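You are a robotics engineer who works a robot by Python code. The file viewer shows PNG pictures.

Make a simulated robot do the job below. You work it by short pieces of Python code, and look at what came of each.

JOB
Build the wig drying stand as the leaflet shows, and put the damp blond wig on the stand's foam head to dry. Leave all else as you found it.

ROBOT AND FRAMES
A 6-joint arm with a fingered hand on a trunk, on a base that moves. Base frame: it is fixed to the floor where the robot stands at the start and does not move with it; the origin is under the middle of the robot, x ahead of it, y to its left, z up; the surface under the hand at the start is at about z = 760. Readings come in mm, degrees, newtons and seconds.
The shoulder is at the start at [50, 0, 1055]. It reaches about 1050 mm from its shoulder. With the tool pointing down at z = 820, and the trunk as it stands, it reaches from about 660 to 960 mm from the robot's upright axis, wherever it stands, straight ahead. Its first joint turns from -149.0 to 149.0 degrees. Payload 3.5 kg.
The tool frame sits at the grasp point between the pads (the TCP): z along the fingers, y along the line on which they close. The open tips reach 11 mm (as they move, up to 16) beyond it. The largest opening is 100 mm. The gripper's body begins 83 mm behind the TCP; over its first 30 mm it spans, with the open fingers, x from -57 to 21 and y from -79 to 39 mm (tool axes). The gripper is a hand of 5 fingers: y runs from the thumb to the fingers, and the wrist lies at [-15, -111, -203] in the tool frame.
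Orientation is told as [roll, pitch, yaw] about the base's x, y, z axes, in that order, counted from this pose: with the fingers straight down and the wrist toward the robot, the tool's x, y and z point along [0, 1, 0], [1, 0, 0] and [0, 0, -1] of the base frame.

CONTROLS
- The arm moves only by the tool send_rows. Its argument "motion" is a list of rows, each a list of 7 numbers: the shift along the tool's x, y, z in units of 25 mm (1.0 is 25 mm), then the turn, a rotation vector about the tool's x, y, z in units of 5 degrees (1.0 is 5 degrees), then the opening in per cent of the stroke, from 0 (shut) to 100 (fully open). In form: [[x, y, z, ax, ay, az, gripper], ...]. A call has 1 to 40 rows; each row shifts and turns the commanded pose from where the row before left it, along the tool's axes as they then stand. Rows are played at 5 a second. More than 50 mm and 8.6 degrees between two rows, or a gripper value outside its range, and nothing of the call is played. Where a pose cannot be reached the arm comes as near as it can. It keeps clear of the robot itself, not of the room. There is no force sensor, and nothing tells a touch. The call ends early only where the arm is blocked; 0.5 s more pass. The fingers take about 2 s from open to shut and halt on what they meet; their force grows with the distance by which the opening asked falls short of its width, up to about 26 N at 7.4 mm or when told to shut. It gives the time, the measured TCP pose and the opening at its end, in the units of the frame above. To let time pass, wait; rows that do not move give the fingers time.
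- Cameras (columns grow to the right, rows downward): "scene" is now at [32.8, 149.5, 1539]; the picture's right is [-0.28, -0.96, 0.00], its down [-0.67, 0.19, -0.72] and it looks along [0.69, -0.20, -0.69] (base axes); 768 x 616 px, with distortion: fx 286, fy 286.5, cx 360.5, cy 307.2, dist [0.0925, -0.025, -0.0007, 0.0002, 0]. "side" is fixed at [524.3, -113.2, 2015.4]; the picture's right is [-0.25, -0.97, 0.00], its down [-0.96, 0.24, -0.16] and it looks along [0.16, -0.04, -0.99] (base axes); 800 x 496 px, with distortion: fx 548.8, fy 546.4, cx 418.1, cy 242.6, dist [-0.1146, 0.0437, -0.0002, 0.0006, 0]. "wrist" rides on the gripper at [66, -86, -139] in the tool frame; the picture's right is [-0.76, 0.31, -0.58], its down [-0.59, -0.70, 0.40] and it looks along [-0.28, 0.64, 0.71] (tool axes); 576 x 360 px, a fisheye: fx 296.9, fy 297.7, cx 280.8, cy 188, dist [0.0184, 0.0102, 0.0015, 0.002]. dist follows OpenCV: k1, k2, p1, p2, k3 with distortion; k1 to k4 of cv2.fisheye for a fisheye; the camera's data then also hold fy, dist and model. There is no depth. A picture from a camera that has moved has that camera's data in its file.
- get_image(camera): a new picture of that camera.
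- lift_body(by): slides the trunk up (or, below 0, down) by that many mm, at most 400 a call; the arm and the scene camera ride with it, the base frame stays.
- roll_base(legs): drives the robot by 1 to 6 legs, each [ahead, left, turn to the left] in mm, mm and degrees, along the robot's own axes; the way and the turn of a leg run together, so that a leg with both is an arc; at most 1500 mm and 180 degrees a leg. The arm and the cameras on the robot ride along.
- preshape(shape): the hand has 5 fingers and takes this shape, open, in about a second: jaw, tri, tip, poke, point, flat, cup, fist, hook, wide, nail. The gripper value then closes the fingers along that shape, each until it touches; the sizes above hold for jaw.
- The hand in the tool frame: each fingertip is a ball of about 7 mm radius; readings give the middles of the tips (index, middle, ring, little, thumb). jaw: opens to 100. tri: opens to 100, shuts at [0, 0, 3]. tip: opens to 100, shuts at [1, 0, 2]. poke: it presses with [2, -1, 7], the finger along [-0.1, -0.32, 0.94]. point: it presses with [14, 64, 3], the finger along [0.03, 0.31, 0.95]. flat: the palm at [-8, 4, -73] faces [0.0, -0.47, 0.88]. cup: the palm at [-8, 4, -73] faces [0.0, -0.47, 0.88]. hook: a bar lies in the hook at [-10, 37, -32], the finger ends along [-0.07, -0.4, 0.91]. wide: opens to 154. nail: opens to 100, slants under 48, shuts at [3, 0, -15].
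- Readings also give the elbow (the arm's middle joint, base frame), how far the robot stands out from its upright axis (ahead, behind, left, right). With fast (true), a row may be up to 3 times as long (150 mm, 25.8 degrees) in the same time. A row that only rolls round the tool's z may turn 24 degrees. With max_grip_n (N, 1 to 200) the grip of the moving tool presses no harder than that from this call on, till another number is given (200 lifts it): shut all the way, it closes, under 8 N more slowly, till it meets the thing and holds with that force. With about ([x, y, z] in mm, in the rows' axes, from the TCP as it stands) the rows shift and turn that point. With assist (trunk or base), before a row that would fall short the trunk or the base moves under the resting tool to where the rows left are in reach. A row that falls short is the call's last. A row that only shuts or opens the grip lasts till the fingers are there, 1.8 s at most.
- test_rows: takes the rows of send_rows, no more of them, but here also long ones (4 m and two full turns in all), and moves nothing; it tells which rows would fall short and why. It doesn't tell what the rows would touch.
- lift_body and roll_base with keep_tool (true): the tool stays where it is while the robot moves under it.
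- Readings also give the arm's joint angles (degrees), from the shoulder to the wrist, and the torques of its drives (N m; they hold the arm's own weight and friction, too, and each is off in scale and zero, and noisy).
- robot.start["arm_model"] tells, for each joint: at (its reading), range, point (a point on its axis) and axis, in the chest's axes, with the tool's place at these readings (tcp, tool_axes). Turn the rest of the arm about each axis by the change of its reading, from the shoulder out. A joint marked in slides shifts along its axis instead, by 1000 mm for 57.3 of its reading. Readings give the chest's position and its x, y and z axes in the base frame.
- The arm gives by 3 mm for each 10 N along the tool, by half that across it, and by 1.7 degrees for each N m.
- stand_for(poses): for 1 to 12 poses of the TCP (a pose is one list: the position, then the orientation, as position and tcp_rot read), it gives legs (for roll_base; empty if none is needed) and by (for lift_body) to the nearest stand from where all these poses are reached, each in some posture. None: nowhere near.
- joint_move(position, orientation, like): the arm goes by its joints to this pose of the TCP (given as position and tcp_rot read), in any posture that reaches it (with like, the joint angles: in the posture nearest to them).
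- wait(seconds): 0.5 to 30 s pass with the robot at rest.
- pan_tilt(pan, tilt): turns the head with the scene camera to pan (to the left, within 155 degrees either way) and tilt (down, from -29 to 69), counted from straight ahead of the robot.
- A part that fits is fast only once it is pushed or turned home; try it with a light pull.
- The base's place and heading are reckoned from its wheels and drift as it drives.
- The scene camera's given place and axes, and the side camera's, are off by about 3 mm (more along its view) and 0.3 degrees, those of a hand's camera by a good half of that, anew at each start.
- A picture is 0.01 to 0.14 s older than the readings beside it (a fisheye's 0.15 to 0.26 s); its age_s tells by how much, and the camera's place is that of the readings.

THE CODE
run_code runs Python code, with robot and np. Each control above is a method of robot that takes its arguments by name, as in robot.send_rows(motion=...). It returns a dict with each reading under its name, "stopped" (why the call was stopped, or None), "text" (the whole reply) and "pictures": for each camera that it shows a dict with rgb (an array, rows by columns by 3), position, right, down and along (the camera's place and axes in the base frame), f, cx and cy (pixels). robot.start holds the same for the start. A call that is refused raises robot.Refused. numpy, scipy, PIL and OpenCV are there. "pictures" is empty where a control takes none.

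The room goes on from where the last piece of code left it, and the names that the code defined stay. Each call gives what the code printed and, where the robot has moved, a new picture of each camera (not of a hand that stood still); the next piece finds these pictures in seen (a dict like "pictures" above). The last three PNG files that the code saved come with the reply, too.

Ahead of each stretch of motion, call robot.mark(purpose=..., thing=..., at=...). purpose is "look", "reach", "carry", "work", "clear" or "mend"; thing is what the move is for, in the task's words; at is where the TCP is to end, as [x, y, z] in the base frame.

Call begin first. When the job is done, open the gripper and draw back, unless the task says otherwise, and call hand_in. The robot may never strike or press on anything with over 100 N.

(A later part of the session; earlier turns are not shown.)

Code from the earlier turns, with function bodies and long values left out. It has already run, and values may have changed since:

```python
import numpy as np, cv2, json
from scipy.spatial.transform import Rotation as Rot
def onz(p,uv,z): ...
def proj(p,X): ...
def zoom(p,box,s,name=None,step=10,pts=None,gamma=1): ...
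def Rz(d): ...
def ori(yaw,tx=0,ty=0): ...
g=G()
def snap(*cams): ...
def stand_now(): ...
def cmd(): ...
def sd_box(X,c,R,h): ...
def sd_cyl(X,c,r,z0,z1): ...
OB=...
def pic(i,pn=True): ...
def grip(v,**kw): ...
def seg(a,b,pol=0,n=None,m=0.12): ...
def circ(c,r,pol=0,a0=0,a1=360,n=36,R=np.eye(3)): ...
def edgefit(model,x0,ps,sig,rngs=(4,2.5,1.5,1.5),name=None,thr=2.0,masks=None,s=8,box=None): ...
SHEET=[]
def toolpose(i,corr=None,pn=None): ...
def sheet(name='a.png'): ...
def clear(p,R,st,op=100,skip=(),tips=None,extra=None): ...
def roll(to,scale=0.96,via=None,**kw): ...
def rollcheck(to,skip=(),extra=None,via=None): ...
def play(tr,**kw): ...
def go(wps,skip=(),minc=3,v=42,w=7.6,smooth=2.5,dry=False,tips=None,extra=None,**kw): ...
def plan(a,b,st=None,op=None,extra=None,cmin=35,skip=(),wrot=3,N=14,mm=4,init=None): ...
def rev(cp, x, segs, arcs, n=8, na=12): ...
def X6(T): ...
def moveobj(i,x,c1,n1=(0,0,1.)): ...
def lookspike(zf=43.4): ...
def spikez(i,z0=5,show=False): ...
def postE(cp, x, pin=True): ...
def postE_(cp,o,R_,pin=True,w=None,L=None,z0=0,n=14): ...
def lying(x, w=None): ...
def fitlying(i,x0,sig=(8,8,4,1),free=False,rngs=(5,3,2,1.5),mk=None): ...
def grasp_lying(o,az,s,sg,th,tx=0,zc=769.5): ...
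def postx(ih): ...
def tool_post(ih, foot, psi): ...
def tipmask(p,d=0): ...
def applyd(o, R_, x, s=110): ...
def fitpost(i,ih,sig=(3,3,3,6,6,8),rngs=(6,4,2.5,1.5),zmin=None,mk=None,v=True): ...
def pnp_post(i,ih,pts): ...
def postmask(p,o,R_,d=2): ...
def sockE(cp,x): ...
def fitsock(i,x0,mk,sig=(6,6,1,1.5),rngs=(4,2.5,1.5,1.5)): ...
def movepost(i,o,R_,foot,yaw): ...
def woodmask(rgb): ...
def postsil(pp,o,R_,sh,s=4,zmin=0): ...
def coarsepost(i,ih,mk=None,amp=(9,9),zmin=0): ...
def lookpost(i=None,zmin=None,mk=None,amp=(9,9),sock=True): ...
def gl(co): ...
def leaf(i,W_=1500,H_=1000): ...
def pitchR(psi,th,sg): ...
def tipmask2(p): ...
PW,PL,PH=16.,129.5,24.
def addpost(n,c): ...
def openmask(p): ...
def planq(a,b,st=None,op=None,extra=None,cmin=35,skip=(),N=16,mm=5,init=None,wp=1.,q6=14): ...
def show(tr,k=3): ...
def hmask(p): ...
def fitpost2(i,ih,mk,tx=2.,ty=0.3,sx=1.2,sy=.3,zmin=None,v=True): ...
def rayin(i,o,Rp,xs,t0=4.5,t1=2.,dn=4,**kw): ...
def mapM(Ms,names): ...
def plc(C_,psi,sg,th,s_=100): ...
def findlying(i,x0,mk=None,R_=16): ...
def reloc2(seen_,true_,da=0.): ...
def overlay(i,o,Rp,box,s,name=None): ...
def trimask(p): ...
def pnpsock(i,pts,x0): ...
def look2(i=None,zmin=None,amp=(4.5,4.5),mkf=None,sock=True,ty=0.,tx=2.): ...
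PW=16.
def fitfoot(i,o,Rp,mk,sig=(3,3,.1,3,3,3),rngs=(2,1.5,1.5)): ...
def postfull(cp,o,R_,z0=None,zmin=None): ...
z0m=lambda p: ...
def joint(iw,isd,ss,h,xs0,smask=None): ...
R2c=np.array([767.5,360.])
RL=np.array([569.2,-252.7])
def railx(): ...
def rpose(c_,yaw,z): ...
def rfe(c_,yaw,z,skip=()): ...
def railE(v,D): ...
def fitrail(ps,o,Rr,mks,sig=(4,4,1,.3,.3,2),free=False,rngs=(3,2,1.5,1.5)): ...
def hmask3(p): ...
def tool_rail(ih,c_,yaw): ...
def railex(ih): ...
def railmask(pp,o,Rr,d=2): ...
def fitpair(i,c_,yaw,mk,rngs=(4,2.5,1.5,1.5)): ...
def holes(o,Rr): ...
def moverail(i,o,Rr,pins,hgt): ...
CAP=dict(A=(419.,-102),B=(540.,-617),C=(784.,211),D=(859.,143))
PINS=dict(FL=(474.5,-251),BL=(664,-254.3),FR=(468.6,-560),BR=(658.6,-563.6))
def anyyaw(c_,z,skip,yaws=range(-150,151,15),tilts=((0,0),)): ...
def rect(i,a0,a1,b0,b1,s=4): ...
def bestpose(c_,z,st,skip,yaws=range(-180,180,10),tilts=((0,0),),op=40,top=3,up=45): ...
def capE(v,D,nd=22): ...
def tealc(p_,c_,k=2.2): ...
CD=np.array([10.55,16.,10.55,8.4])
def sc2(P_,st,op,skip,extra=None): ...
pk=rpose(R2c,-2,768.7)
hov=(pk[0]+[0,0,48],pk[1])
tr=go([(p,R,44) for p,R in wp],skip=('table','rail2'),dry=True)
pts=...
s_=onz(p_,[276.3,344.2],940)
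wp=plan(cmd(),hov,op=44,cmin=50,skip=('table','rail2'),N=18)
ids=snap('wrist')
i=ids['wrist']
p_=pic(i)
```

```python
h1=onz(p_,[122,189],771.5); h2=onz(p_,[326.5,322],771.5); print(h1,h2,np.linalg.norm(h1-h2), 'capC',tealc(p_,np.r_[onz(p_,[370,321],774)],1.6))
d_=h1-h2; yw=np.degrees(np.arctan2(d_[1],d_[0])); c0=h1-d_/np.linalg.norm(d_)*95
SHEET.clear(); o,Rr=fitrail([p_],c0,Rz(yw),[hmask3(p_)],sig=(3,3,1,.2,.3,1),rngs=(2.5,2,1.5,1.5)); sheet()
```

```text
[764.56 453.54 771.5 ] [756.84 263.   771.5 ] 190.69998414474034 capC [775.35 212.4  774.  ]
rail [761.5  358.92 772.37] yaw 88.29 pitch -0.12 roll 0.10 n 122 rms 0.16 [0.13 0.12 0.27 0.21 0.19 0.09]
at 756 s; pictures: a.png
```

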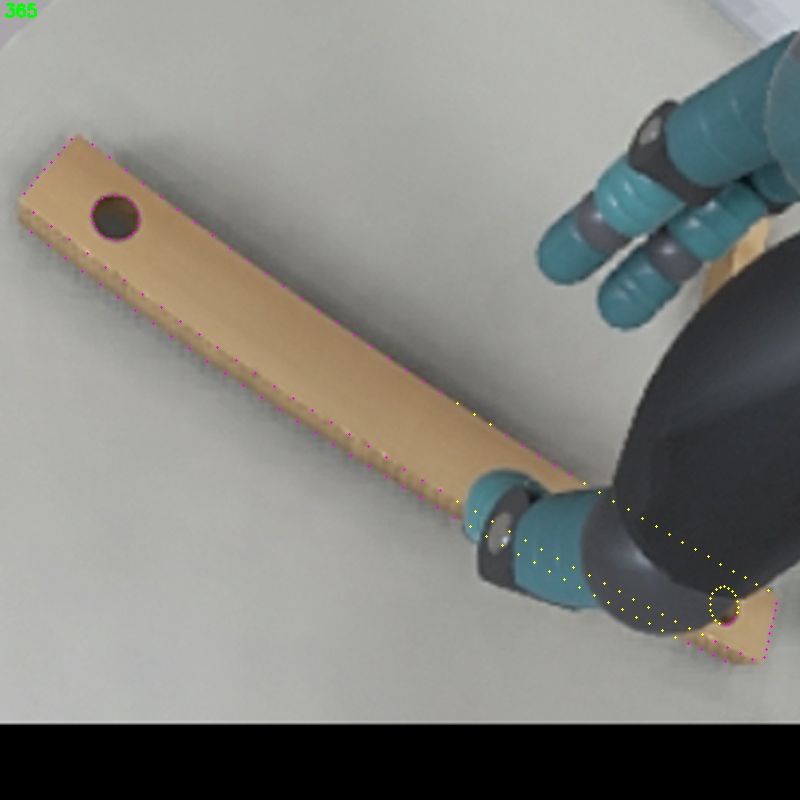

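```python
p,R=cmd(); T,Rm=toolpose(i); tg=np.r_[o[:2]+(p-T)[:2]*.6,772.2]; Rg=ori(-1.7)
print(tg, (p-T).round(1))
robot.mark(purpose='reach',thing='second rail',at=tg.tolist())
g.hold=1; go([(tg+[0,0,22],Rg,44),(tg,Rg,44,12)],skip=('table','rail2'))
grip(0,max_grip_n=12)
ids=snap('wrist'); i=ids['wrist']; p_=pic(i)
SHEET.clear(); o,Rr=fitrail([p_],o,Rr,[trimask(p_)],sig=(3,3,1,.3,.3,2),rngs=(4,2.5,1.5,1.5)); sheet()
T,Rm=toolpose(i); g.ihr=(Rm.T@(o-T),Rm.T@Rr); print(g.ihr)
```

```text
[762.44 358.35 772.2 ] [ 1.6 -1.  -0.7]
rows 6 margin 29.3 jump 1 qmin [-24.  71.   0.  13. -24. -42.  39.] qmax [-24.  74.   0.  14. -23. -39.  40.] {'leaflet': 39, 'rest': 61}
t 756.8 at [761.6 359.9 772.8] err [-0.8  1.5  0.6] rerr [ 0.09 -0.2  -0.28] w 44.6 F [-0.3 -0.1 -0.1] t6 0.04
t 758.5 at [761.5 359.9 773.2] err [-0.9  1.5  1. ] rerr [ 0.09 -0.2  -0.28] w 18.9 F [-0.7 -0.1  0.6] t6 0.01
  tips [[7.6, 15.4, 4.6], [-9.0, 14.6, 4.3], [-22.5, -17.0, -40.9], [-32.9, -16.7, -49.2], [1.1, -19.5, 2.9]]
pics {'wrist': 366}
rail [759.47 360.55 771.33] yaw 88.31 pitch -0.09 roll 0.02 n 138 rms 0.15 [0.12 0.1  0.16 0.24 0.14 0.08] 
(array([ 0.61, -2.07,  1.87]), array([[ 1.  , -0.01,  0.  ],
       [-0.01, -1.  ,  0.  ],
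       [ 0.  , -0.  , -1.  ]]))
at 759 s; pictures: scene, wrist, side, a.png
```

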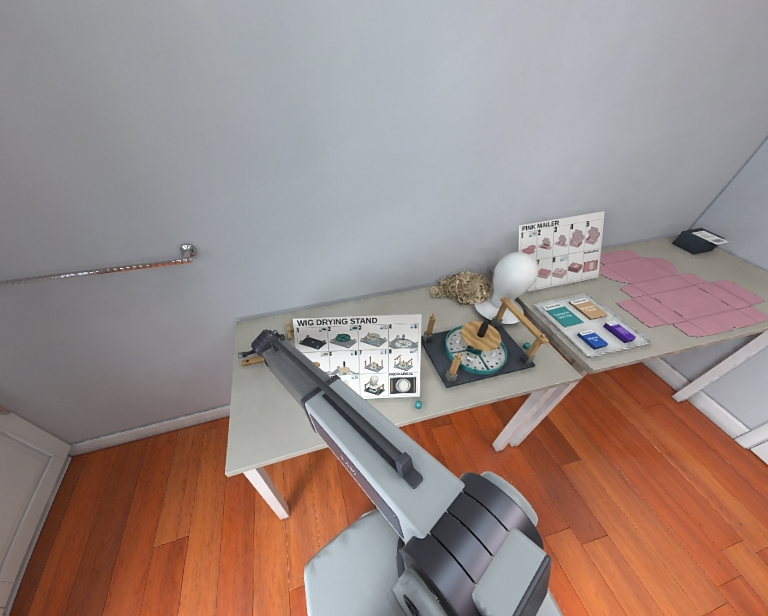

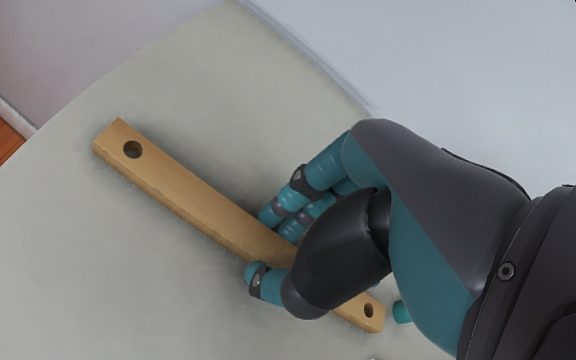

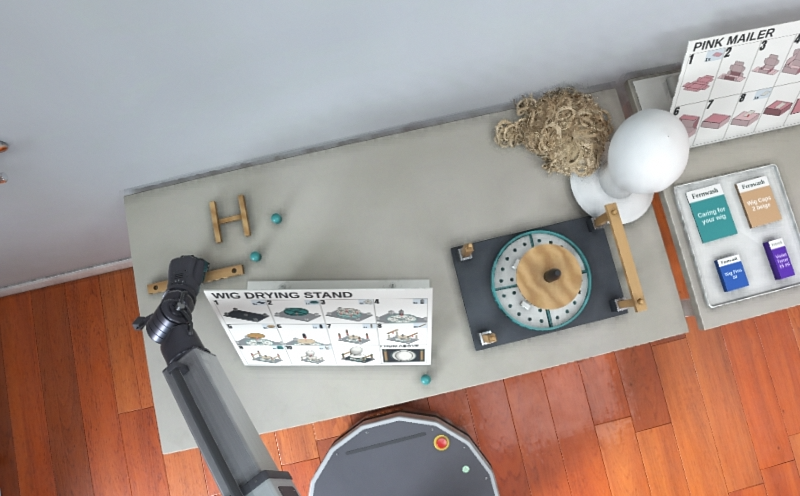

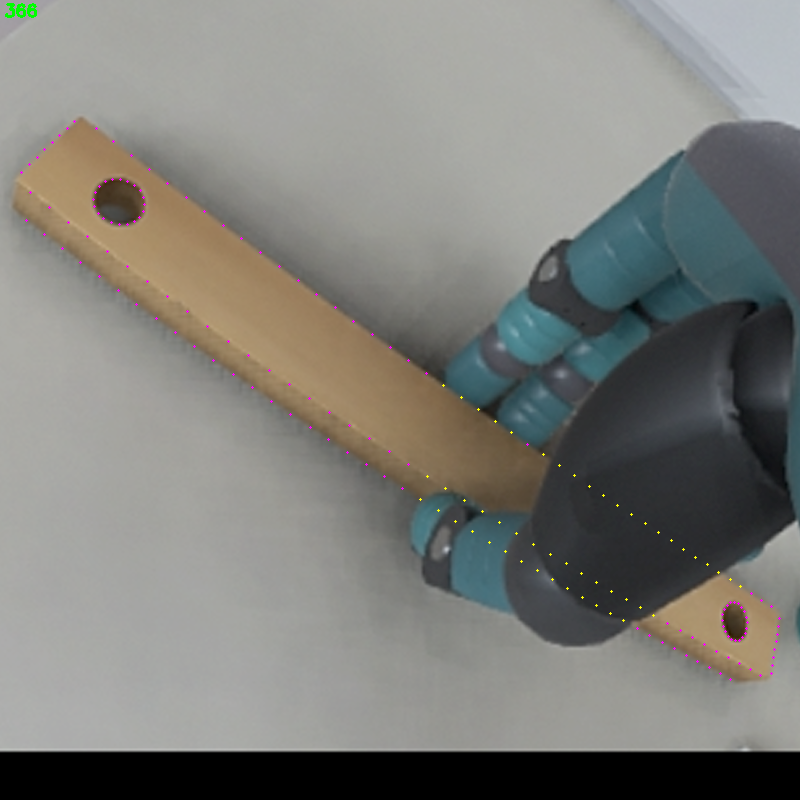

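```python
reloc2((566.7,-408.6),(566.7,-408.6),-0.5)
OB.pop('rail2',None); railL_=OB.pop('railL')
OB['capC']=lambda X:sd_cyl(X,CAP['C'],12,760,786); OB['capD']=lambda X:sd_cyl(X,CAP['D'],12,760,786)
ex=railex(g.ihr); p,R=cmd(); up=(p+[0,0,40],R); pl=tool_rail(g.ihr,np.r_[RL,948],179)
wp=plan(up,pl,op=20,extra=ex,cmin=48,N=20)
g.hold=2; W_=[(p+[0,0,14],R,0,8),(up[0],R,0,20)]+[(a_,b_,0) for a_,b_ in wp]
tr=go(W_,skip=('table',),extra=ex,dry=True); show(tr)
```

```text
corr [ 7.86  5.06 -2.08] stand [ -19.4   74.3   -0.4 1213.2]
plan cost 3.5 viol 0.1 [100. -43.  78. -21.  64.   2.  12.  10.  23.  -9.  10.   2.  -3.  14. -22.]
rows 29 margin 6.6 jump 12 qmin [ -24.   71.    0.   13.  -24. -107. -124.] qmax [ 38.  88.   0.  16.  35. -39.  40.] {'leaflet': 39, 'struts': 57, 'rest': 60, 'postFL': 3, 'postBL': 3, 'capC': 22}
[[769, 357, 774], [770, 354, 807], [779, 300, 893], [772, 186, 926], [762, 71, 930], [756, -25, 940], [747, -112, 960], [704, -198, 984], [600, -244, 961], [570, -251, 950]]
[[-24, -39, 40], [-23, -43, 38], [-14, -66, 25], [-3, -71, -1], [11, -70, -35], [24, -75, -68], [33, -87, -96], [35, -101, -119], [31, -107, -124], [30, -107, -124]]
at 759 s; pictures: none, as the robot has not moved
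```

```python
pl2=(pl[0]+[0,0,22],pl[1]); wp=plan(up,pl2,op=20,extra=ex,cmin=48,N=20)
W_=[(p+[0,0,14],R,0,8),(up[0],R,0,20)]+[(a_,b_,0) for a_,b_ in wp]+[(pl[0],pl[1],0,12)]
robot.mark(purpose='carry',thing='second rail',at=tool_rail(g.ihr,np.r_[RL,917.3],179)[0].tolist())
go(W_,skip=('table',),extra=ex,minc=1)
ids=snap('wrist','side'); i=ids['wrist']; p_=pic(i); T,Rm=toolpose(i)
SHEET.clear(); o,Rr=fitrail([p_],T+Rm@g.ihr[0],Rm@g.ihr[1],[trimask(p_)],sig=(2,2,2,5,2,2),rngs=(3,2.5,1.5,1.5))
print(Rm.T@(o-T),Rm.T@Rr)
pins=fitpair(i,RL,179,trimask(p_)|railmask(p_,o,Rr),rngs=(6,4,2.5,1.5,1.5)); print('holes',holes(o,Rr).round(1)); sheet()
```

```text
plan cost 7.8 viol 0.1 [110.  12. 116. -38.  91. -36.  -7.  12.  81.  -8.  19.  -3.   7.  21.  10.]
rows 36 margin 4.6 jump 9 qmin [ -24.   71.    0.   12.  -24. -108. -124.] qmax [ 38.  99.   0.  18.  34. -39.  40.] {'leaflet': 39, 'struts': 57, 'rest': 60, 'postFL': 3, 'postBL': 3, 'capC': 22}
t 766.5 at [ 571.4 -249.7  950.2] err [1.5 1.  0.3] rerr [ 0.08 -0.19 -0.19] w 16.1 F [ 0.2 -0.3  0.3] t6 0.03
pics {'wrist': 367, 'side': 368}
rail [ 569.19 -251.73  947.35] yaw 178.36 pitch -2.31 roll -0.44 n 131 rms 0.28 [0.15 0.09 0.17 0.29 0.16 0.09] 
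[ 2.13 -2.1   2.84] [[ 1.    0.    0.04]
 [ 0.   -1.   -0.  ]
 [ 0.04  0.   -1.  ]]
pair [-1.95  0.67 -1.61 -0.45  0.06  0.32 -0.04  0.74 -0.84] rms 0.44 204 sd [0.08 0.09 0.28 0.05 0.2  0.1  0.19 0.39 0.91] pins [[473.0, -249.8, 926.6], [663.9, -254.3, 926.5]]
holes [[ 474.8 -248.9  932.2]
 [ 664.5 -254.4  939.9]]
at 767 s; pictures: scene, wrist, side, a.png
```

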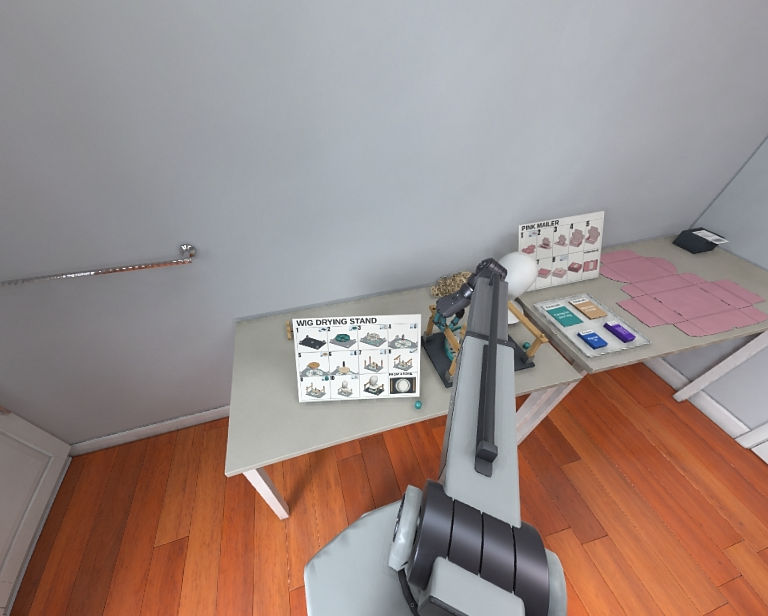

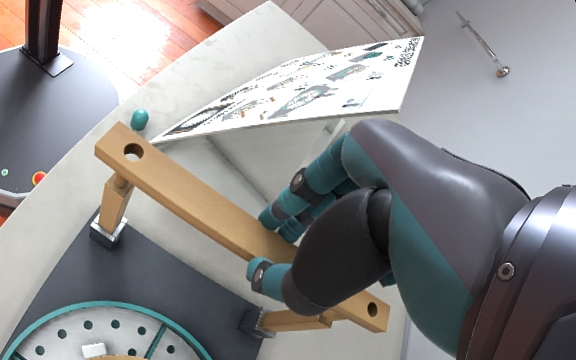

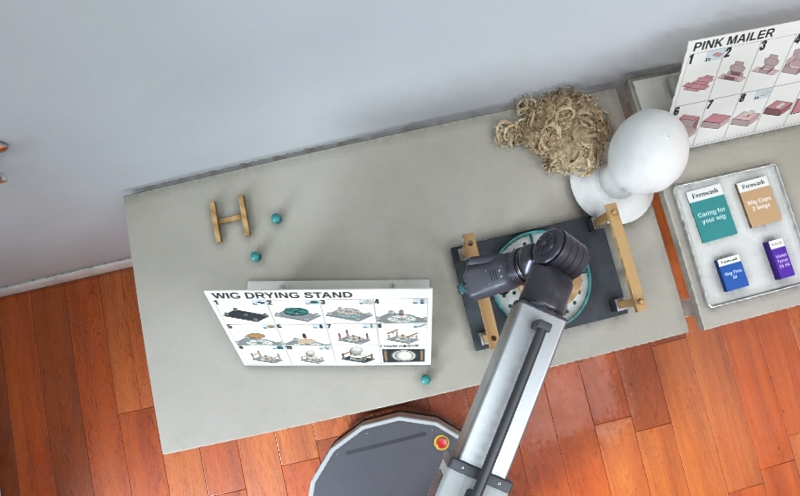

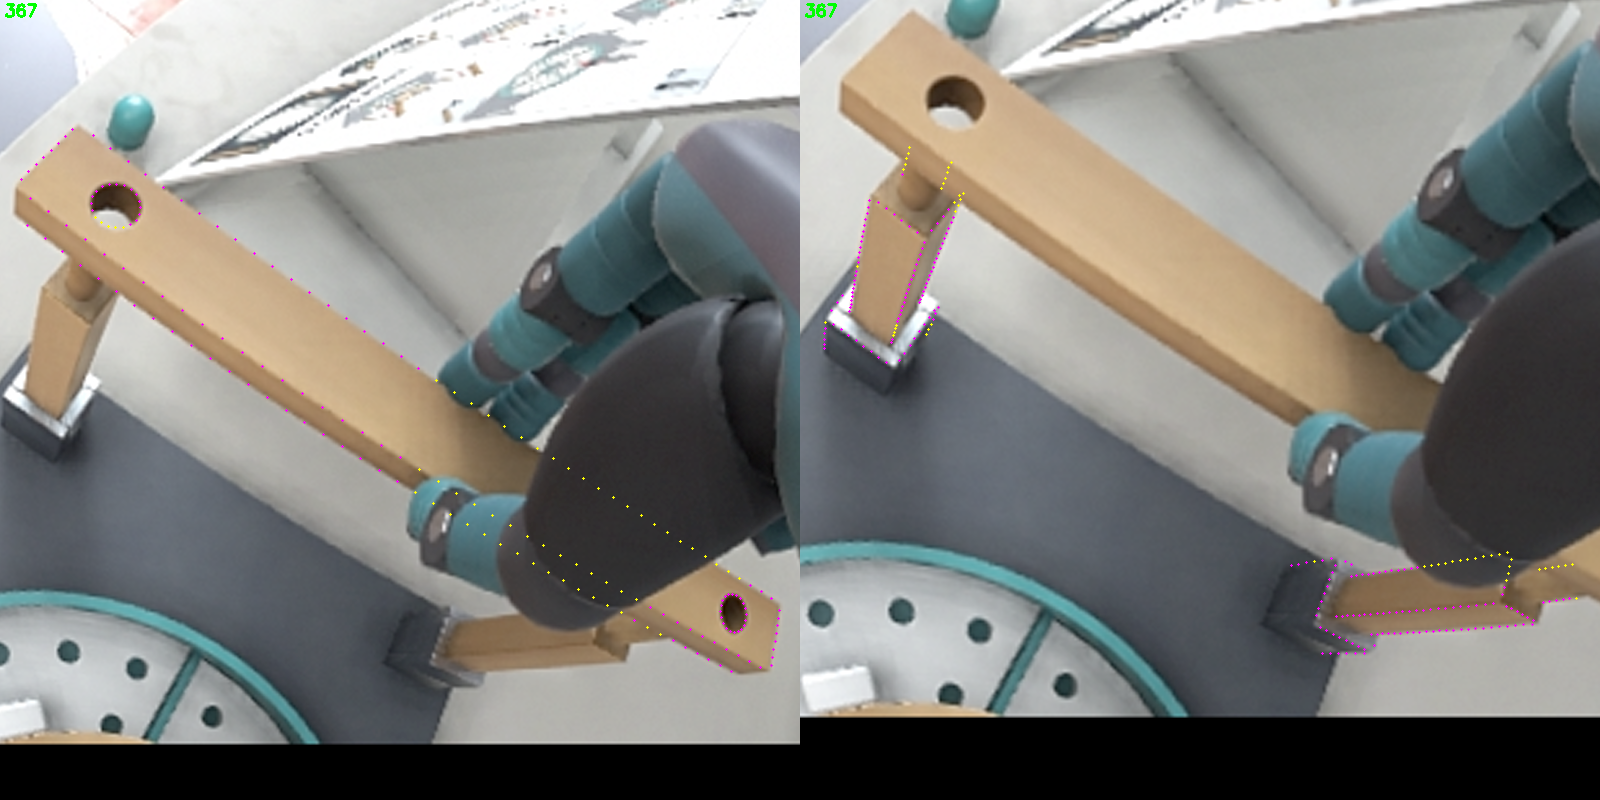

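```python
SHEET.clear()
o,Rr=fitrail([p_],o,Rr,[trimask(p_)],sig=(2,2,2,5,2,2),rngs=(1.5,1.5,1.2))
pins=fitpair(i,RL+[-2,.7],178.6,trimask(p_)|railmask(p_,o,Rr),rngs=(2,1.5,1.5,1.2)); print('holes',holes(o,Rr).round(1))
SHEET.clear()
for k,bx in ((0,(80,115,170,255)),(1,(230,270,400,360))):
    P0=pins[k]; pts=np.vstack([proj(p_,rev(p_['position'],[*(P0-[0,0,23.5]),0,0],[(0,4.75,21,4.75,0)],[(0,4.75,'near')])[:,:3]),proj(p_,np.vstack([seg(P0+Rz(178.6)@[a*PW/2,b*PW/2,-PH],P0+Rz(178.6)@[c_*PW/2,d_*PW/2,-PH],0,8,0)[:,:3] for a,b,c_,d_ in ((1,1,1,-1),(1,-1,-1,-1),(-1,-1,-1,1),(-1,1,1,1))]))])
    zoom(p_,bx,8,'ab'[k]+'.png',pts=pts,gamma=.8)
```

```text
rail [ 569.17 -251.72  947.34] yaw 178.35 pitch -2.33 roll -0.43 n 131 rms 0.28 [0.16 0.09 0.17 0.29 0.16 0.09] 
pair [ 0.07 -0.01 -1.63 -0.05  0.02  0.29 -0.08  0.83 -1.06] rms 0.37 202 sd [0.08 0.09 0.28 0.05 0.21 0.1  0.21 0.42 0.97] pins [[473.0, -249.6, 926.3], [664.2, -254.2, 926.3]]
holes [[ 474.8 -248.9  932.2]
 [ 664.5 -254.4  939.9]]
at 767 s; pictures: a.png, b.png
```

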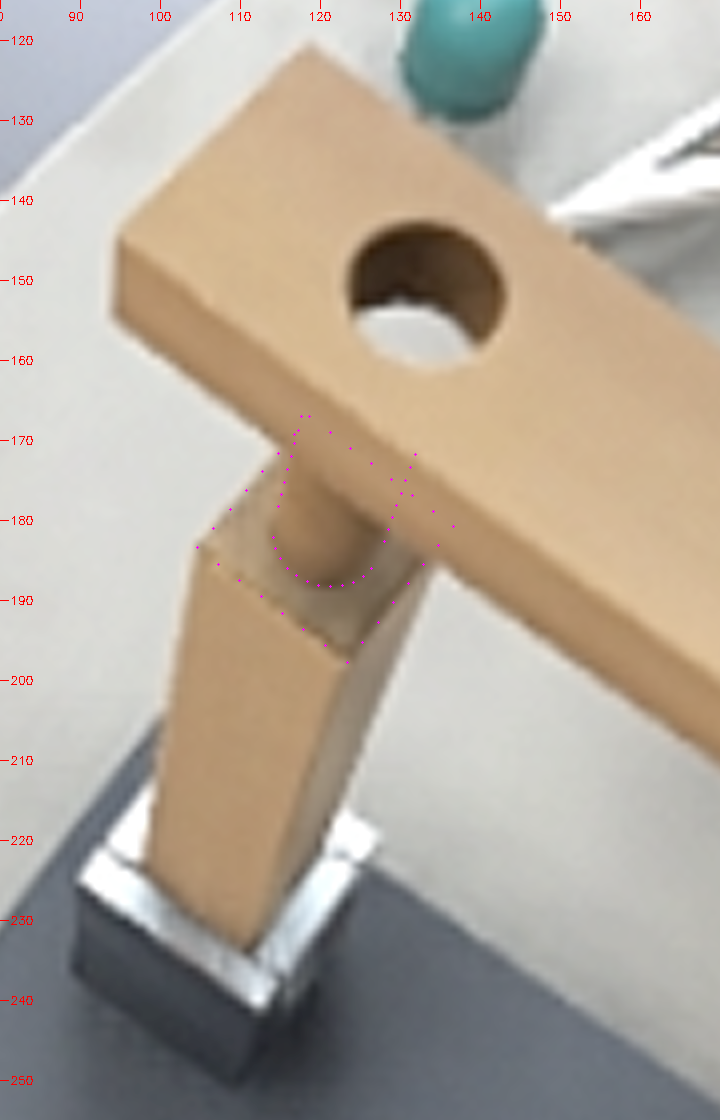

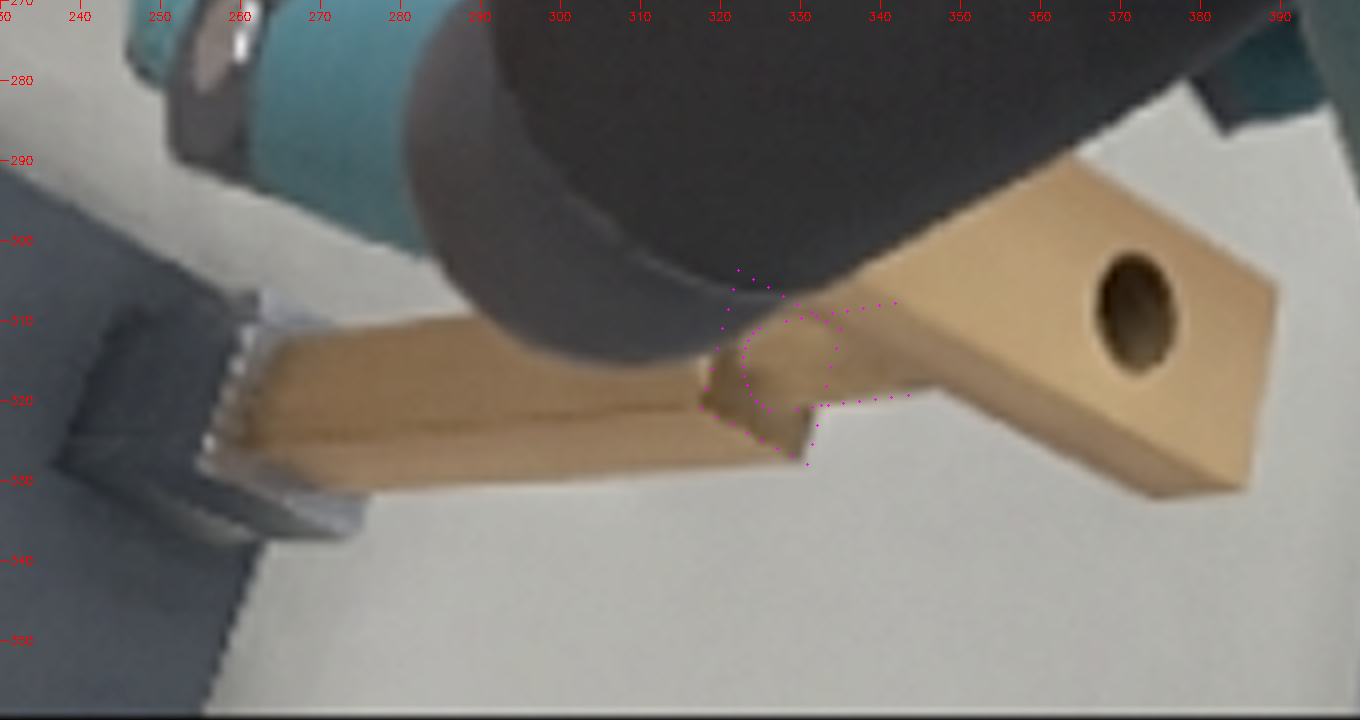

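```python
pt,Rt=moverail(i,o,Rr,pins,0); print((pt-cmd()[0]).round(1))
g.hold=2; go([(pt+[0,0,3],Rt,0,6),(pt-[0,0,8],Rt,0,3)],skip=('table','postFL','postBL'))
ids=snap('wrist'); i2=ids['wrist']; p2=pic(i2); T2,Rm2=toolpose(i2); ih2=(Rm.T@(o-T),Rm.T@Rr)
SHEET.clear(); o2,Rr2=fitrail([p2],T2+Rm2@ih2[0],Rm2@ih2[1],[trimask(p2)],sig=(2,2,2,5,2,2),rngs=(3,2.5,1.5,1.5))
print(Rm2.T@(o2-T2),(Rm2.T@Rr2).round(3),holes(o2,Rr2).round(1))
zoom(p2,(80,105,400,360),4,'a.png',step=20,gamma=.8)
```

```text
[-0.5 -0.2 -9.8]
rows 10 margin 7.3 jump 1 qmin [  37.   84.    0.   13.   29. -108. -123.] qmax [  38.   85.    0.   13.   30. -107. -123.] {'leaflet': 59}
t 768.6 at [ 568.  -251.5  932.5] err [-1.4 -0.6  0.5] rerr [-0.01 -0.32 -0.06] w 16.1 F [ 0.3 -0.2 -0. ] t6 0.01
pics {'wrist': 369}
rail [ 567.77 -252.77  929.33] yaw 178.69 pitch -0.15 roll 0.68 n 136 rms 0.33 [0.15 0.09 0.16 0.29 0.15 0.09] 
[ 0.09 -1.28  3.18] [[ 1.    0.    0.04]
 [ 0.   -1.    0.01]
 [ 0.04 -0.01 -1.  ]] [[ 472.8 -250.7  917.8]
 [ 662.8 -255.1  918.3]]
at 769 s; pictures: scene, wrist, side, a.png
```

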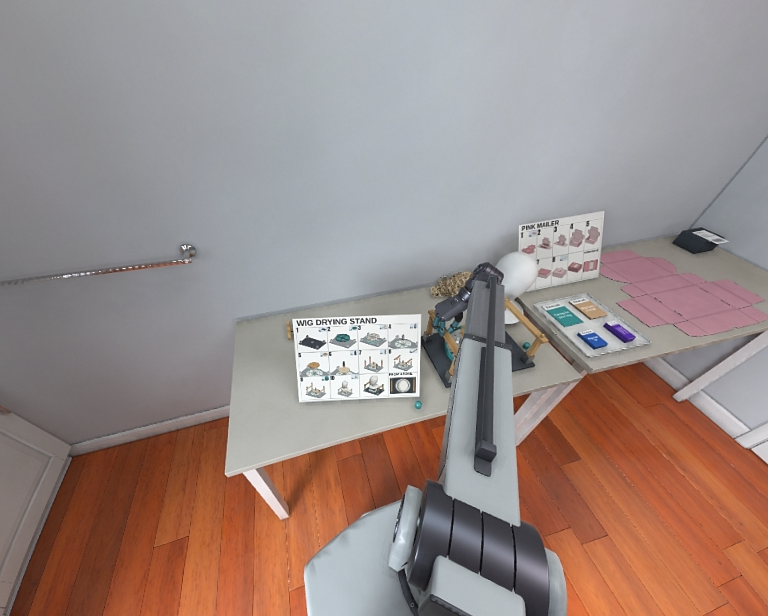

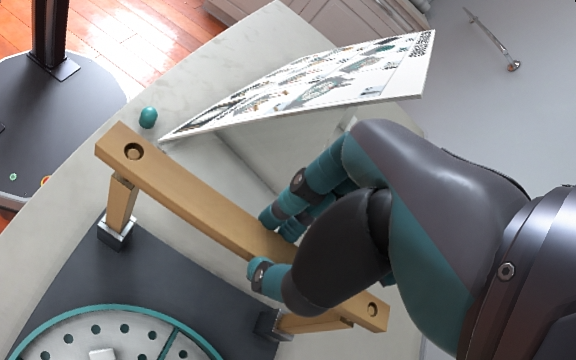

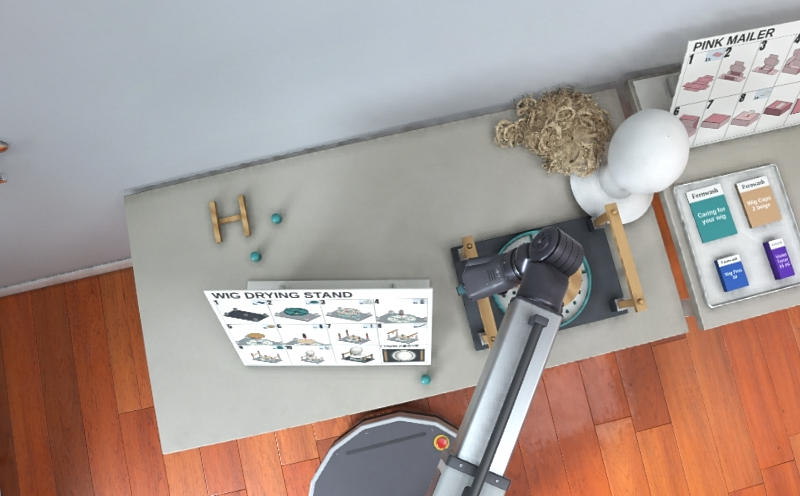

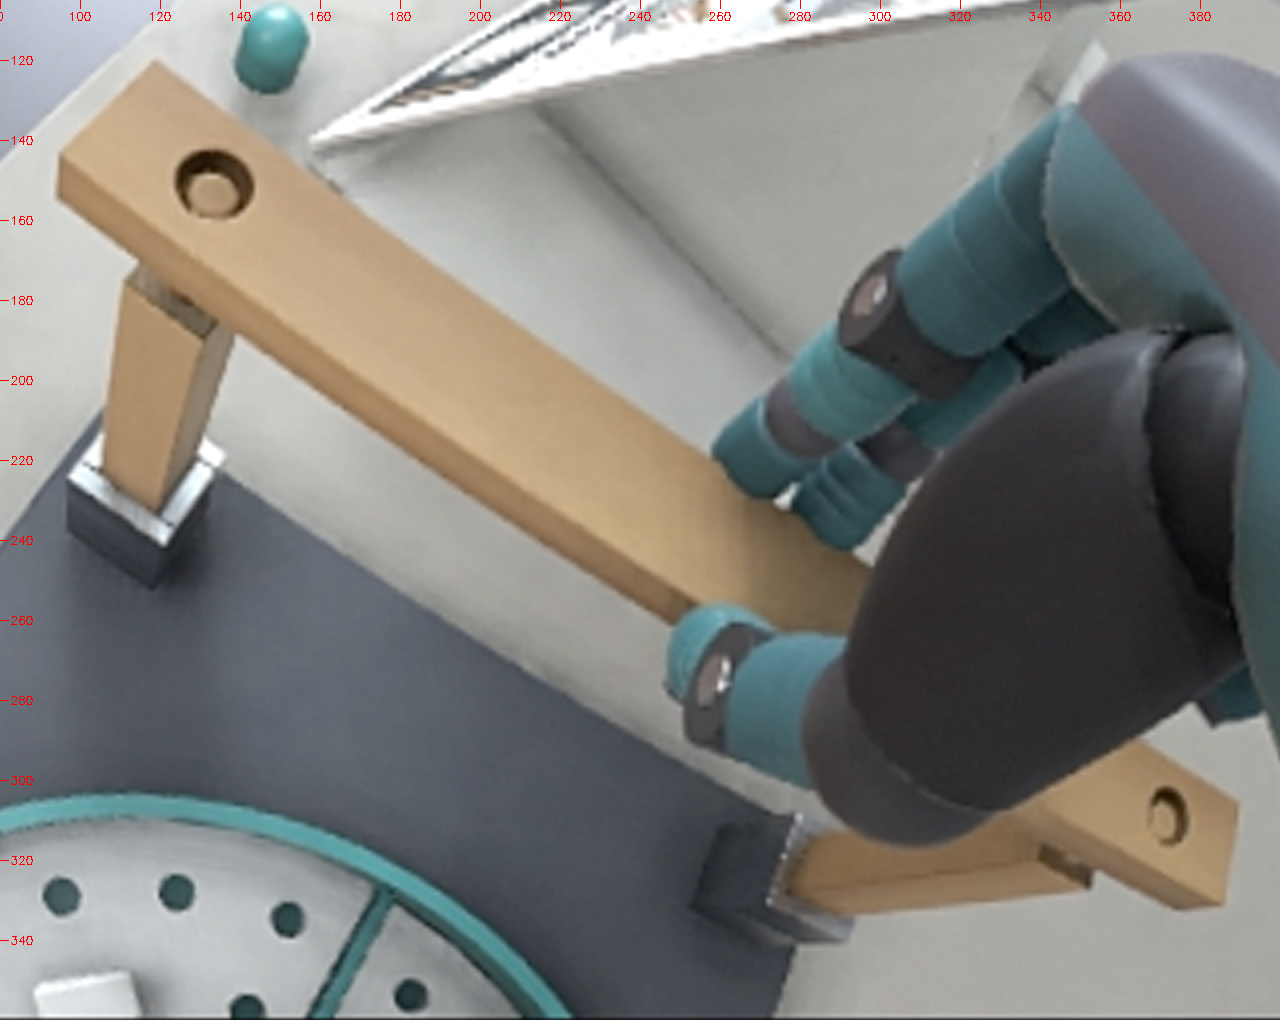

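```python
p,R=cmd(); g.hold=2; go([(p-[0,0,11],R,0,5),(p-[0,0,17.5],R,0,3)],skip=('table','postFL','postBL'))
ids=snap('wrist'); i2=ids['wrist']; p2=pic(i2); T2,Rm2=toolpose(i2)
SHEET.clear(); o2,Rr2=fitrail([p2],T2+Rm2@ih2[0],Rm2@ih2[1],[trimask(p2)],sig=(2,2,2,5,2,2),rngs=(3,2.5,1.5,1.5))
print(Rm2.T@(o2-T2),(Rm2.T@Rr2).round(3),holes(o2,Rr2).round(1))
zoom(p2,(80,105,400,360),4,'a.png',step=20,gamma=.8)
```

```text
rows 9 margin 7.9 jump 0 qmin [  37.   82.    0.   13.   29. -107. -124.] qmax [  37.   84.    0.   14.   29. -106. -123.] {'leaflet': 61}
t 770.5 at [ 568.  -250.5  917.3] err [-1.3  0.4  2.8] rerr [-0.01 -0.42 -0.16] w 16.4 F [ 1.4 -0.5  7.9] t6 -0.02
pics {'wrist': 370}
rail [ 568.12 -251.46  916.3 ] yaw 178.66 pitch -0.39 roll 1.33 n 131 rms 0.34 [0.18 0.09 0.17 0.3  0.17 0.1 ] 
[-0.14 -0.97  1.  ] [[ 1.    0.    0.04]
 [ 0.   -1.    0.02]
 [ 0.04 -0.02 -1.  ]] [[ 473.2 -249.5  904.4]
 [ 663.2 -253.9  905.6]]
at 771 s; pictures: scene, wrist, side, a.png
```

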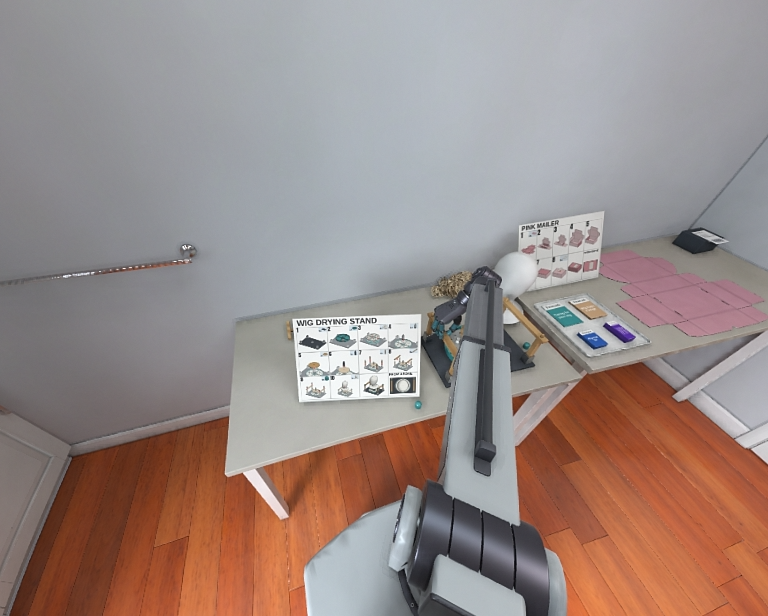

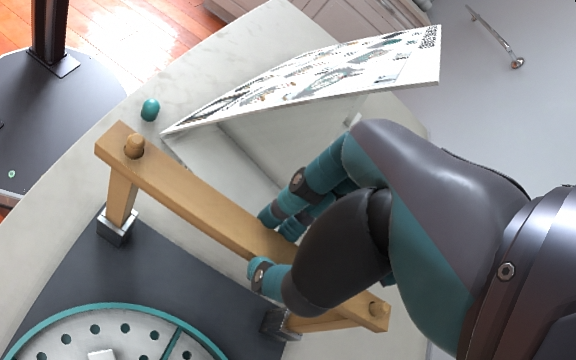

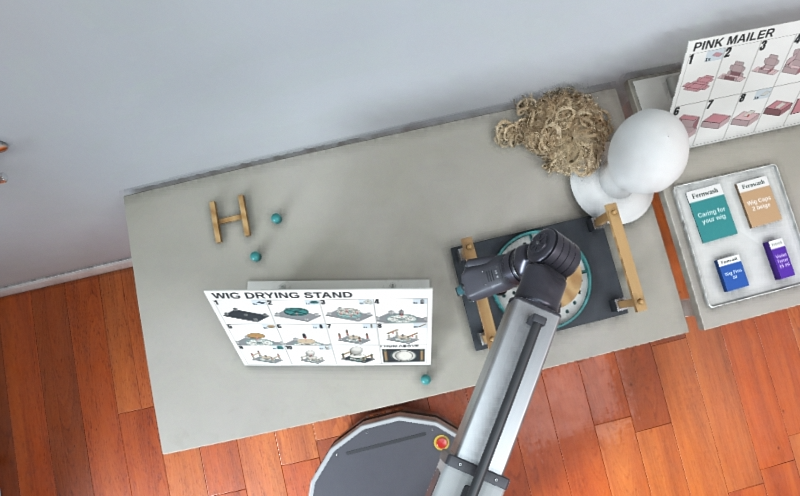

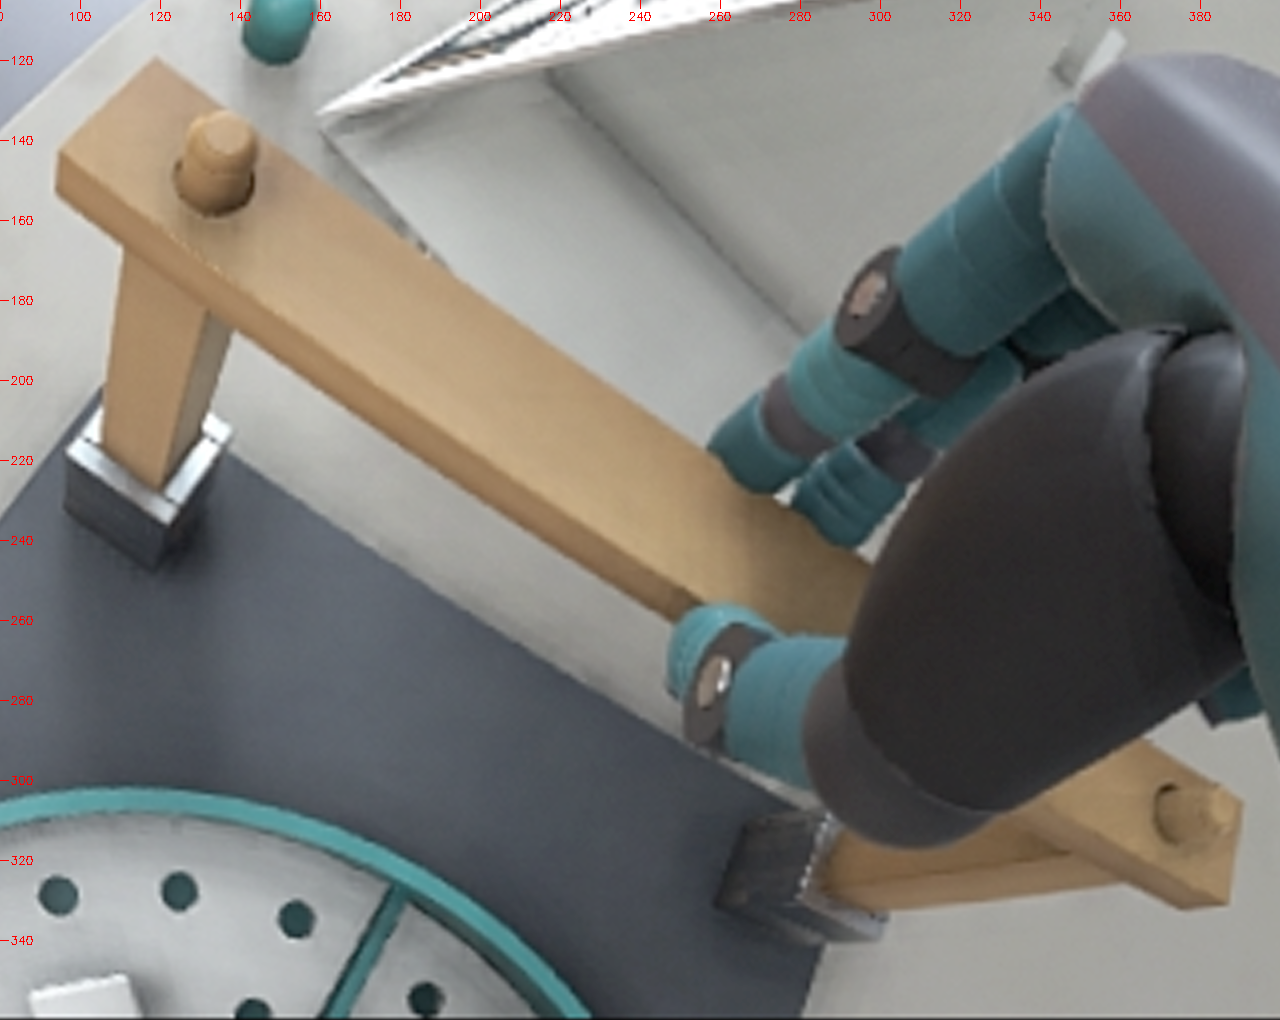

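```python
OB['railL']=lambda X:sd_box(X,(568.6,-252.2,911.3),Rz(-1.2),(115,11.2,6))
def rng_(c_,z,st,skip,ti,op=36,cm=12,mm=5):
    b=bestpose(c_,z,st,skip,yaws=range(-180,180,10),tilts=[ti],op=op,top=99,up=35); return sorted([a_[1] for a_ in b if a_[4]>=mm and a_[6]>=cm])
st=stand_now(); print(np.round(st))
for nm,s_,tis in (('S1',st,[(0,0),(0,-10)]),('S2',[60,450,0,1213],[(0,0),(0,20),(0,30)]),('S2b',[60,400,0,1213],[(0,0),(0,30)]),('S3',[-110,-650,0,1213],[(0,0),(0,10),(0,30)])):
    for ti in tis:
        print(nm,ti)
        for n in PINS: print('    ',n,rng_(PINS[n],931.5,s_,('post'+n,'rail'+n[1]),ti))
        for n in CAP: print('    cap',n,rng_(CAP[n],774.7,s_,('table','table2','cap'+n),ti))
```

```text
[ -20.   74.   -0. 1214.]
S1 (0, 0)
     FL [-150, -140, -130, -120, -110, -100, 10, 20, 30, 40, 50, 60, 70, 80]
     BL [-140, -130, -120, -110, -100, -90, -80, -70, -60, -50, -40, -30, -20, -10, 0, 10, 20, 30, 40, 60, 70, 80, 90]
     FR [-160, -150, -140, -130, -120, -110, -100, -90, -80, -70, -60, -50, -40, -30, -20, -10, 0, 10, 20, 30]
     BR [-70, -60, -50, -40]
    cap A [70, 80, 90, 100, 110]
    cap B []
    cap C []
    cap D []
S1 (0, -10)
     FL [-140, -130, -120, -110, -100, -90, -80, 30, 40, 50, 60, 70, 80, 90]
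     BL [-130, -120, -110, -100, -90, -80, -70, -60, -50, -40, -30, 10, 20, 30, 40, 50, 60, 70, 80, 90, 100]
     FR [-140, -130, -120, -110, -100, -90, -80, -70, -60, -50, -40, -30, -20, -10, 0, 10, 20, 30, 40, 50]
     BR [-50, -40, -30, -20]
    cap A [90, 100, 110]
    cap B []
    cap C []
    cap D []
S2 (0, 0)
     FL [-150, -140, -130, -120, -110, -100, -90, -80, -70, -60, -50, -40, -30, -20, -10, 0, 10]
     BL [-80, -70, -60, -50, -40]
     FR []
     BR []
    cap A [-100, -90, 70, 80, 90]
    cap B []
    cap C [-130, -120, -110, -100, -90, -80, -70]
    cap D []
S2 (0, 20)
     FL [-180, -170, -160, -150, -140, -130, -120, -110, -100, -90, -80, -70, -60, -50, -40, -30, -20]
     BL [-70, -60]
     FR []
     BR []
    cap A [-130, -120, -110, -100, -90]
    cap B []
    cap C [-150, -140, -130, -120, -110, -100, -90]
    cap D [-120, -110]
S2 (0, 30)
     FL [-170, -160, -150, -140, -130, -120, -110, -100, -90, -80, -70, -60, -50, -40, -30]
     BL [-140, -80, -70, -60]
     FR []
     BR []
    cap A [-130, -120, -110, -100, -90]
    cap B []
    cap C [-150, -140, -130, -120, -110, -100]
    cap D [-130, -120, -110]
S2b (0, 0)
     FL [-170, -160, -150, -140, -130, -120, -110, -100, -90, -80, -70, -60, -50, -40, -30, -20, -10, 0, 10, 30, 40]
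     BL [-100, -90, -80, -70, -60, -50, -40, -30, -20, -10]
     FR []
     BR []
    cap A [-100, -90, 70, 80, 90, 100]
    cap B []
    cap C [-140, -130, -120, -110, -100, -90, -80, -70]
    cap D []
S2b (0, 30)
     FL [-170, -160, -150, -140, -130, -120, -110, -100, -90, -80, -70, -60, -50, -40, -30, -20, -10]
     BL [-150, -140, -80, -70, -60, -50, -40]
     FR []
     BR []
    cap A [-130, -120, -90]
    cap B []
    cap C [-150, -140, -130, -120, -110, -100]
    cap D [-130, -120, -110]
S3 (0, 0)
     FL [-80, -70, -60, -50, -40, -30, -20, -10, 0, 10, 20, 30, 40, 50, 60, 70, 80, 90, 100, 110, 120, 130, 140, 150, 160]
     BL [-40, -30, -20, -10, 0, 10, 20, 30, 40, 50, 60, 70, 80, 90]
     FR [-110, -100, -90, -80, -70, -60, 70, 80, 90, 100, 110, 120, 130]
     BR [-110, -100, -90, -80, -70, -60, -50, -40, -30, -20, -10, 0, 10, 20, 30, 40, 50, 60, 70, 80, 90, 100, 110]
    cap A [70, 80, 90, 100, 110]
    cap B [30, 40, 50, 60, 70, 80, 90, 100]
    cap C []
    cap D []
S3 (0, 10)
     FL [-90, -80, -70, -60, -50, -40, -30, -20, -10, 0, 10, 20, 30, 40, 50, 60, 70, 80, 90]
     BL [-60, -50, -40, -30, -20, -10, 0, 10, 20, 30, 40, 50, 60, 70]
     FR [-120, -110, -100, -90, -80, 50, 60]
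     BR [-120, -110, -100, -90, -80, -70, -60, -50, -40, -30, -20]
    cap A []
    cap B [20, 30, 40, 50, 60, 70, 80, 90, 100]
    cap C []
    cap D []
S3 (0, 30)
     FL [-100, -90, -80, -70, -60, -50, -40, -30, -20, -10, 0, 10, 20, 30, 40, 50, 60, 70, 80, 90]
     BL [-80, -70, -60, -50, -40, -30, -20, -10, 0, 10, 20, 30, 40, 50]
     FR [-130, -120, -110, 30, 40, 50]
     BR [-130, -120, -110, -100, -90, -80, -70, -60, -50, -40, -30]
    cap A []
    cap B [-10, 0, 10, 20, 30, 40, 50]
    cap C []
    cap D []
at 771 s; pictures: none, as the robot has not moved
```

```python
p,R=cmd(); RA=ori(92); hv=(np.r_[CAP['A'],774.7+38],RA); p1=p+[0,0,2.]; up=(p1+[0,0,32],R)
wp=plan(up,hv,op=44,cmin=30,skip=('table','capA'),N=16)
g.hold=2; W_=[(up[0],R,44,16)]+[(a_,b_,44) for a_,b_ in wp]
tr=go(W_,skip=('table','railL'),dry=True); show(tr,2)
for z in (774.7,790,812): print({k:round(v) for k,v in clear(np.r_[CAP['A'],z],RA,stand_now(),44,('table',)).items() if v<50})
```

```text
plan cost 0.2 viol 0.0 [-23.  13.  41.  -0.   3.  16.   1.  -2.   7.   5.   0.   1.   1.  -1.  -2.]
rows 15 margin 4.8 jump 5 qmin [  35.   68.    0.    3.   29. -110. -132.] qmax [  38.   85.    0.   14.   33.  -92. -122.] {'leaflet': 28, 'struts': 37, 'capA': 19, 'postFL': 31, 'postBL': 55}
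[[569, -251, 917], [569, -251, 932], [554, -237, 956], [504, -192, 952], [461, -153, 899], [429, -118, 838], [418, -102, 813], [418, -102, 813]]
[[29, -106, -124], [29, -107, -123], [30, -109, -122], [33, -110, -124], [31, -106, -129], [29, -97, -132], [29, -92, -132], [29, -92, -132]]
{'leaflet': 16, 'struts': 19, 'capA': 7, 'postFL': 19, 'railL': 18}
{'leaflet': 24, 'struts': 27, 'capA': 7, 'postFL': 31, 'railL': 27}
{'leaflet': 35, 'struts': 38, 'capA': 18, 'postFL': 45, 'railL': 40}
at 771 s; pictures: none, as the robot has not moved
```

```python
robot.mark(purpose='clear',thing='second rail',at=up[0].tolist())
play([(p1,R,44.)])
robot.mark(purpose='reach',thing='first cap',at=hv[0].tolist())
go(W_,skip=('table','railL'))
def fitcap(ps,o,Rc,mks,sig=(4,4,1,.3,.3),rngs=(3,2,1.5,1.5),box=500):
    vs=[Rc.T@(np.array(q_['position'])-o) for q_ in ps]
    def pose(x): return o+Rc@x[:3],Rc@Rot.from_rotvec(np.radians([x[3],x[4],0])).as_matrix()
    def model(x,k):
        o2,R2=pose(x); E=capE(R2.T@(np.array(ps[k]['position'])-o2),CD); return np.c_[E[:,:3]@R2.T+o2,E[:,3:6]@R2.T,E[:,6]]
    x=edgefit(model,np.zeros(5),ps,sig,rngs=rngs,box=box,masks=mks,thr=1.5); o2,R2=pose(x)
    print('cap',o2.round(2),'lean',np.degrees(R2[:2,2]).round(1),'n',g.fit['n'],'rms %.2f'%g.fit['rms'],g.fit['sd'].round(2)); return o2,R2
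ids=snap('wrist'); i=ids['wrist']; p_=pic(i)
zoom(p_,(180,170,360,330),6,'a.png',pts=proj(p_,np.r_[CAP['A'],760.5]+capE(np.array(p_['position'])-np.r_[CAP['A'],760.5],CD)[:,:3]),gamma=.8)
```

```text
t 771.2 at [ 568.8 -251.4  915.4] err [-0.5 -0.6 -1.1] rerr [-0.01 -0.42 -0.06] w 19.3 F [ 0.1 -0.8  1.2] t6 0.04
rows 14 margin 4.7 jump 5 qmin [  35.   68.    0.    3.   29. -110. -132.] qmax [  38.   85.    0.   14.   33.  -92. -122.] {'leaflet': 29, 'struts': 37, 'capA': 19, 'postFL': 32, 'postBL': 58}
t 774.6 at [ 419.6 -101.8  813.6] err [ 1.1 -0.3  0.9] rerr [ 0.3  -0.09  0.12] w 45.2 F [-0.1  0.7 -2.4] t6 -0.01
pics {'wrist': 371}
at 775 s; pictures: scene, wrist, side, a.png
```

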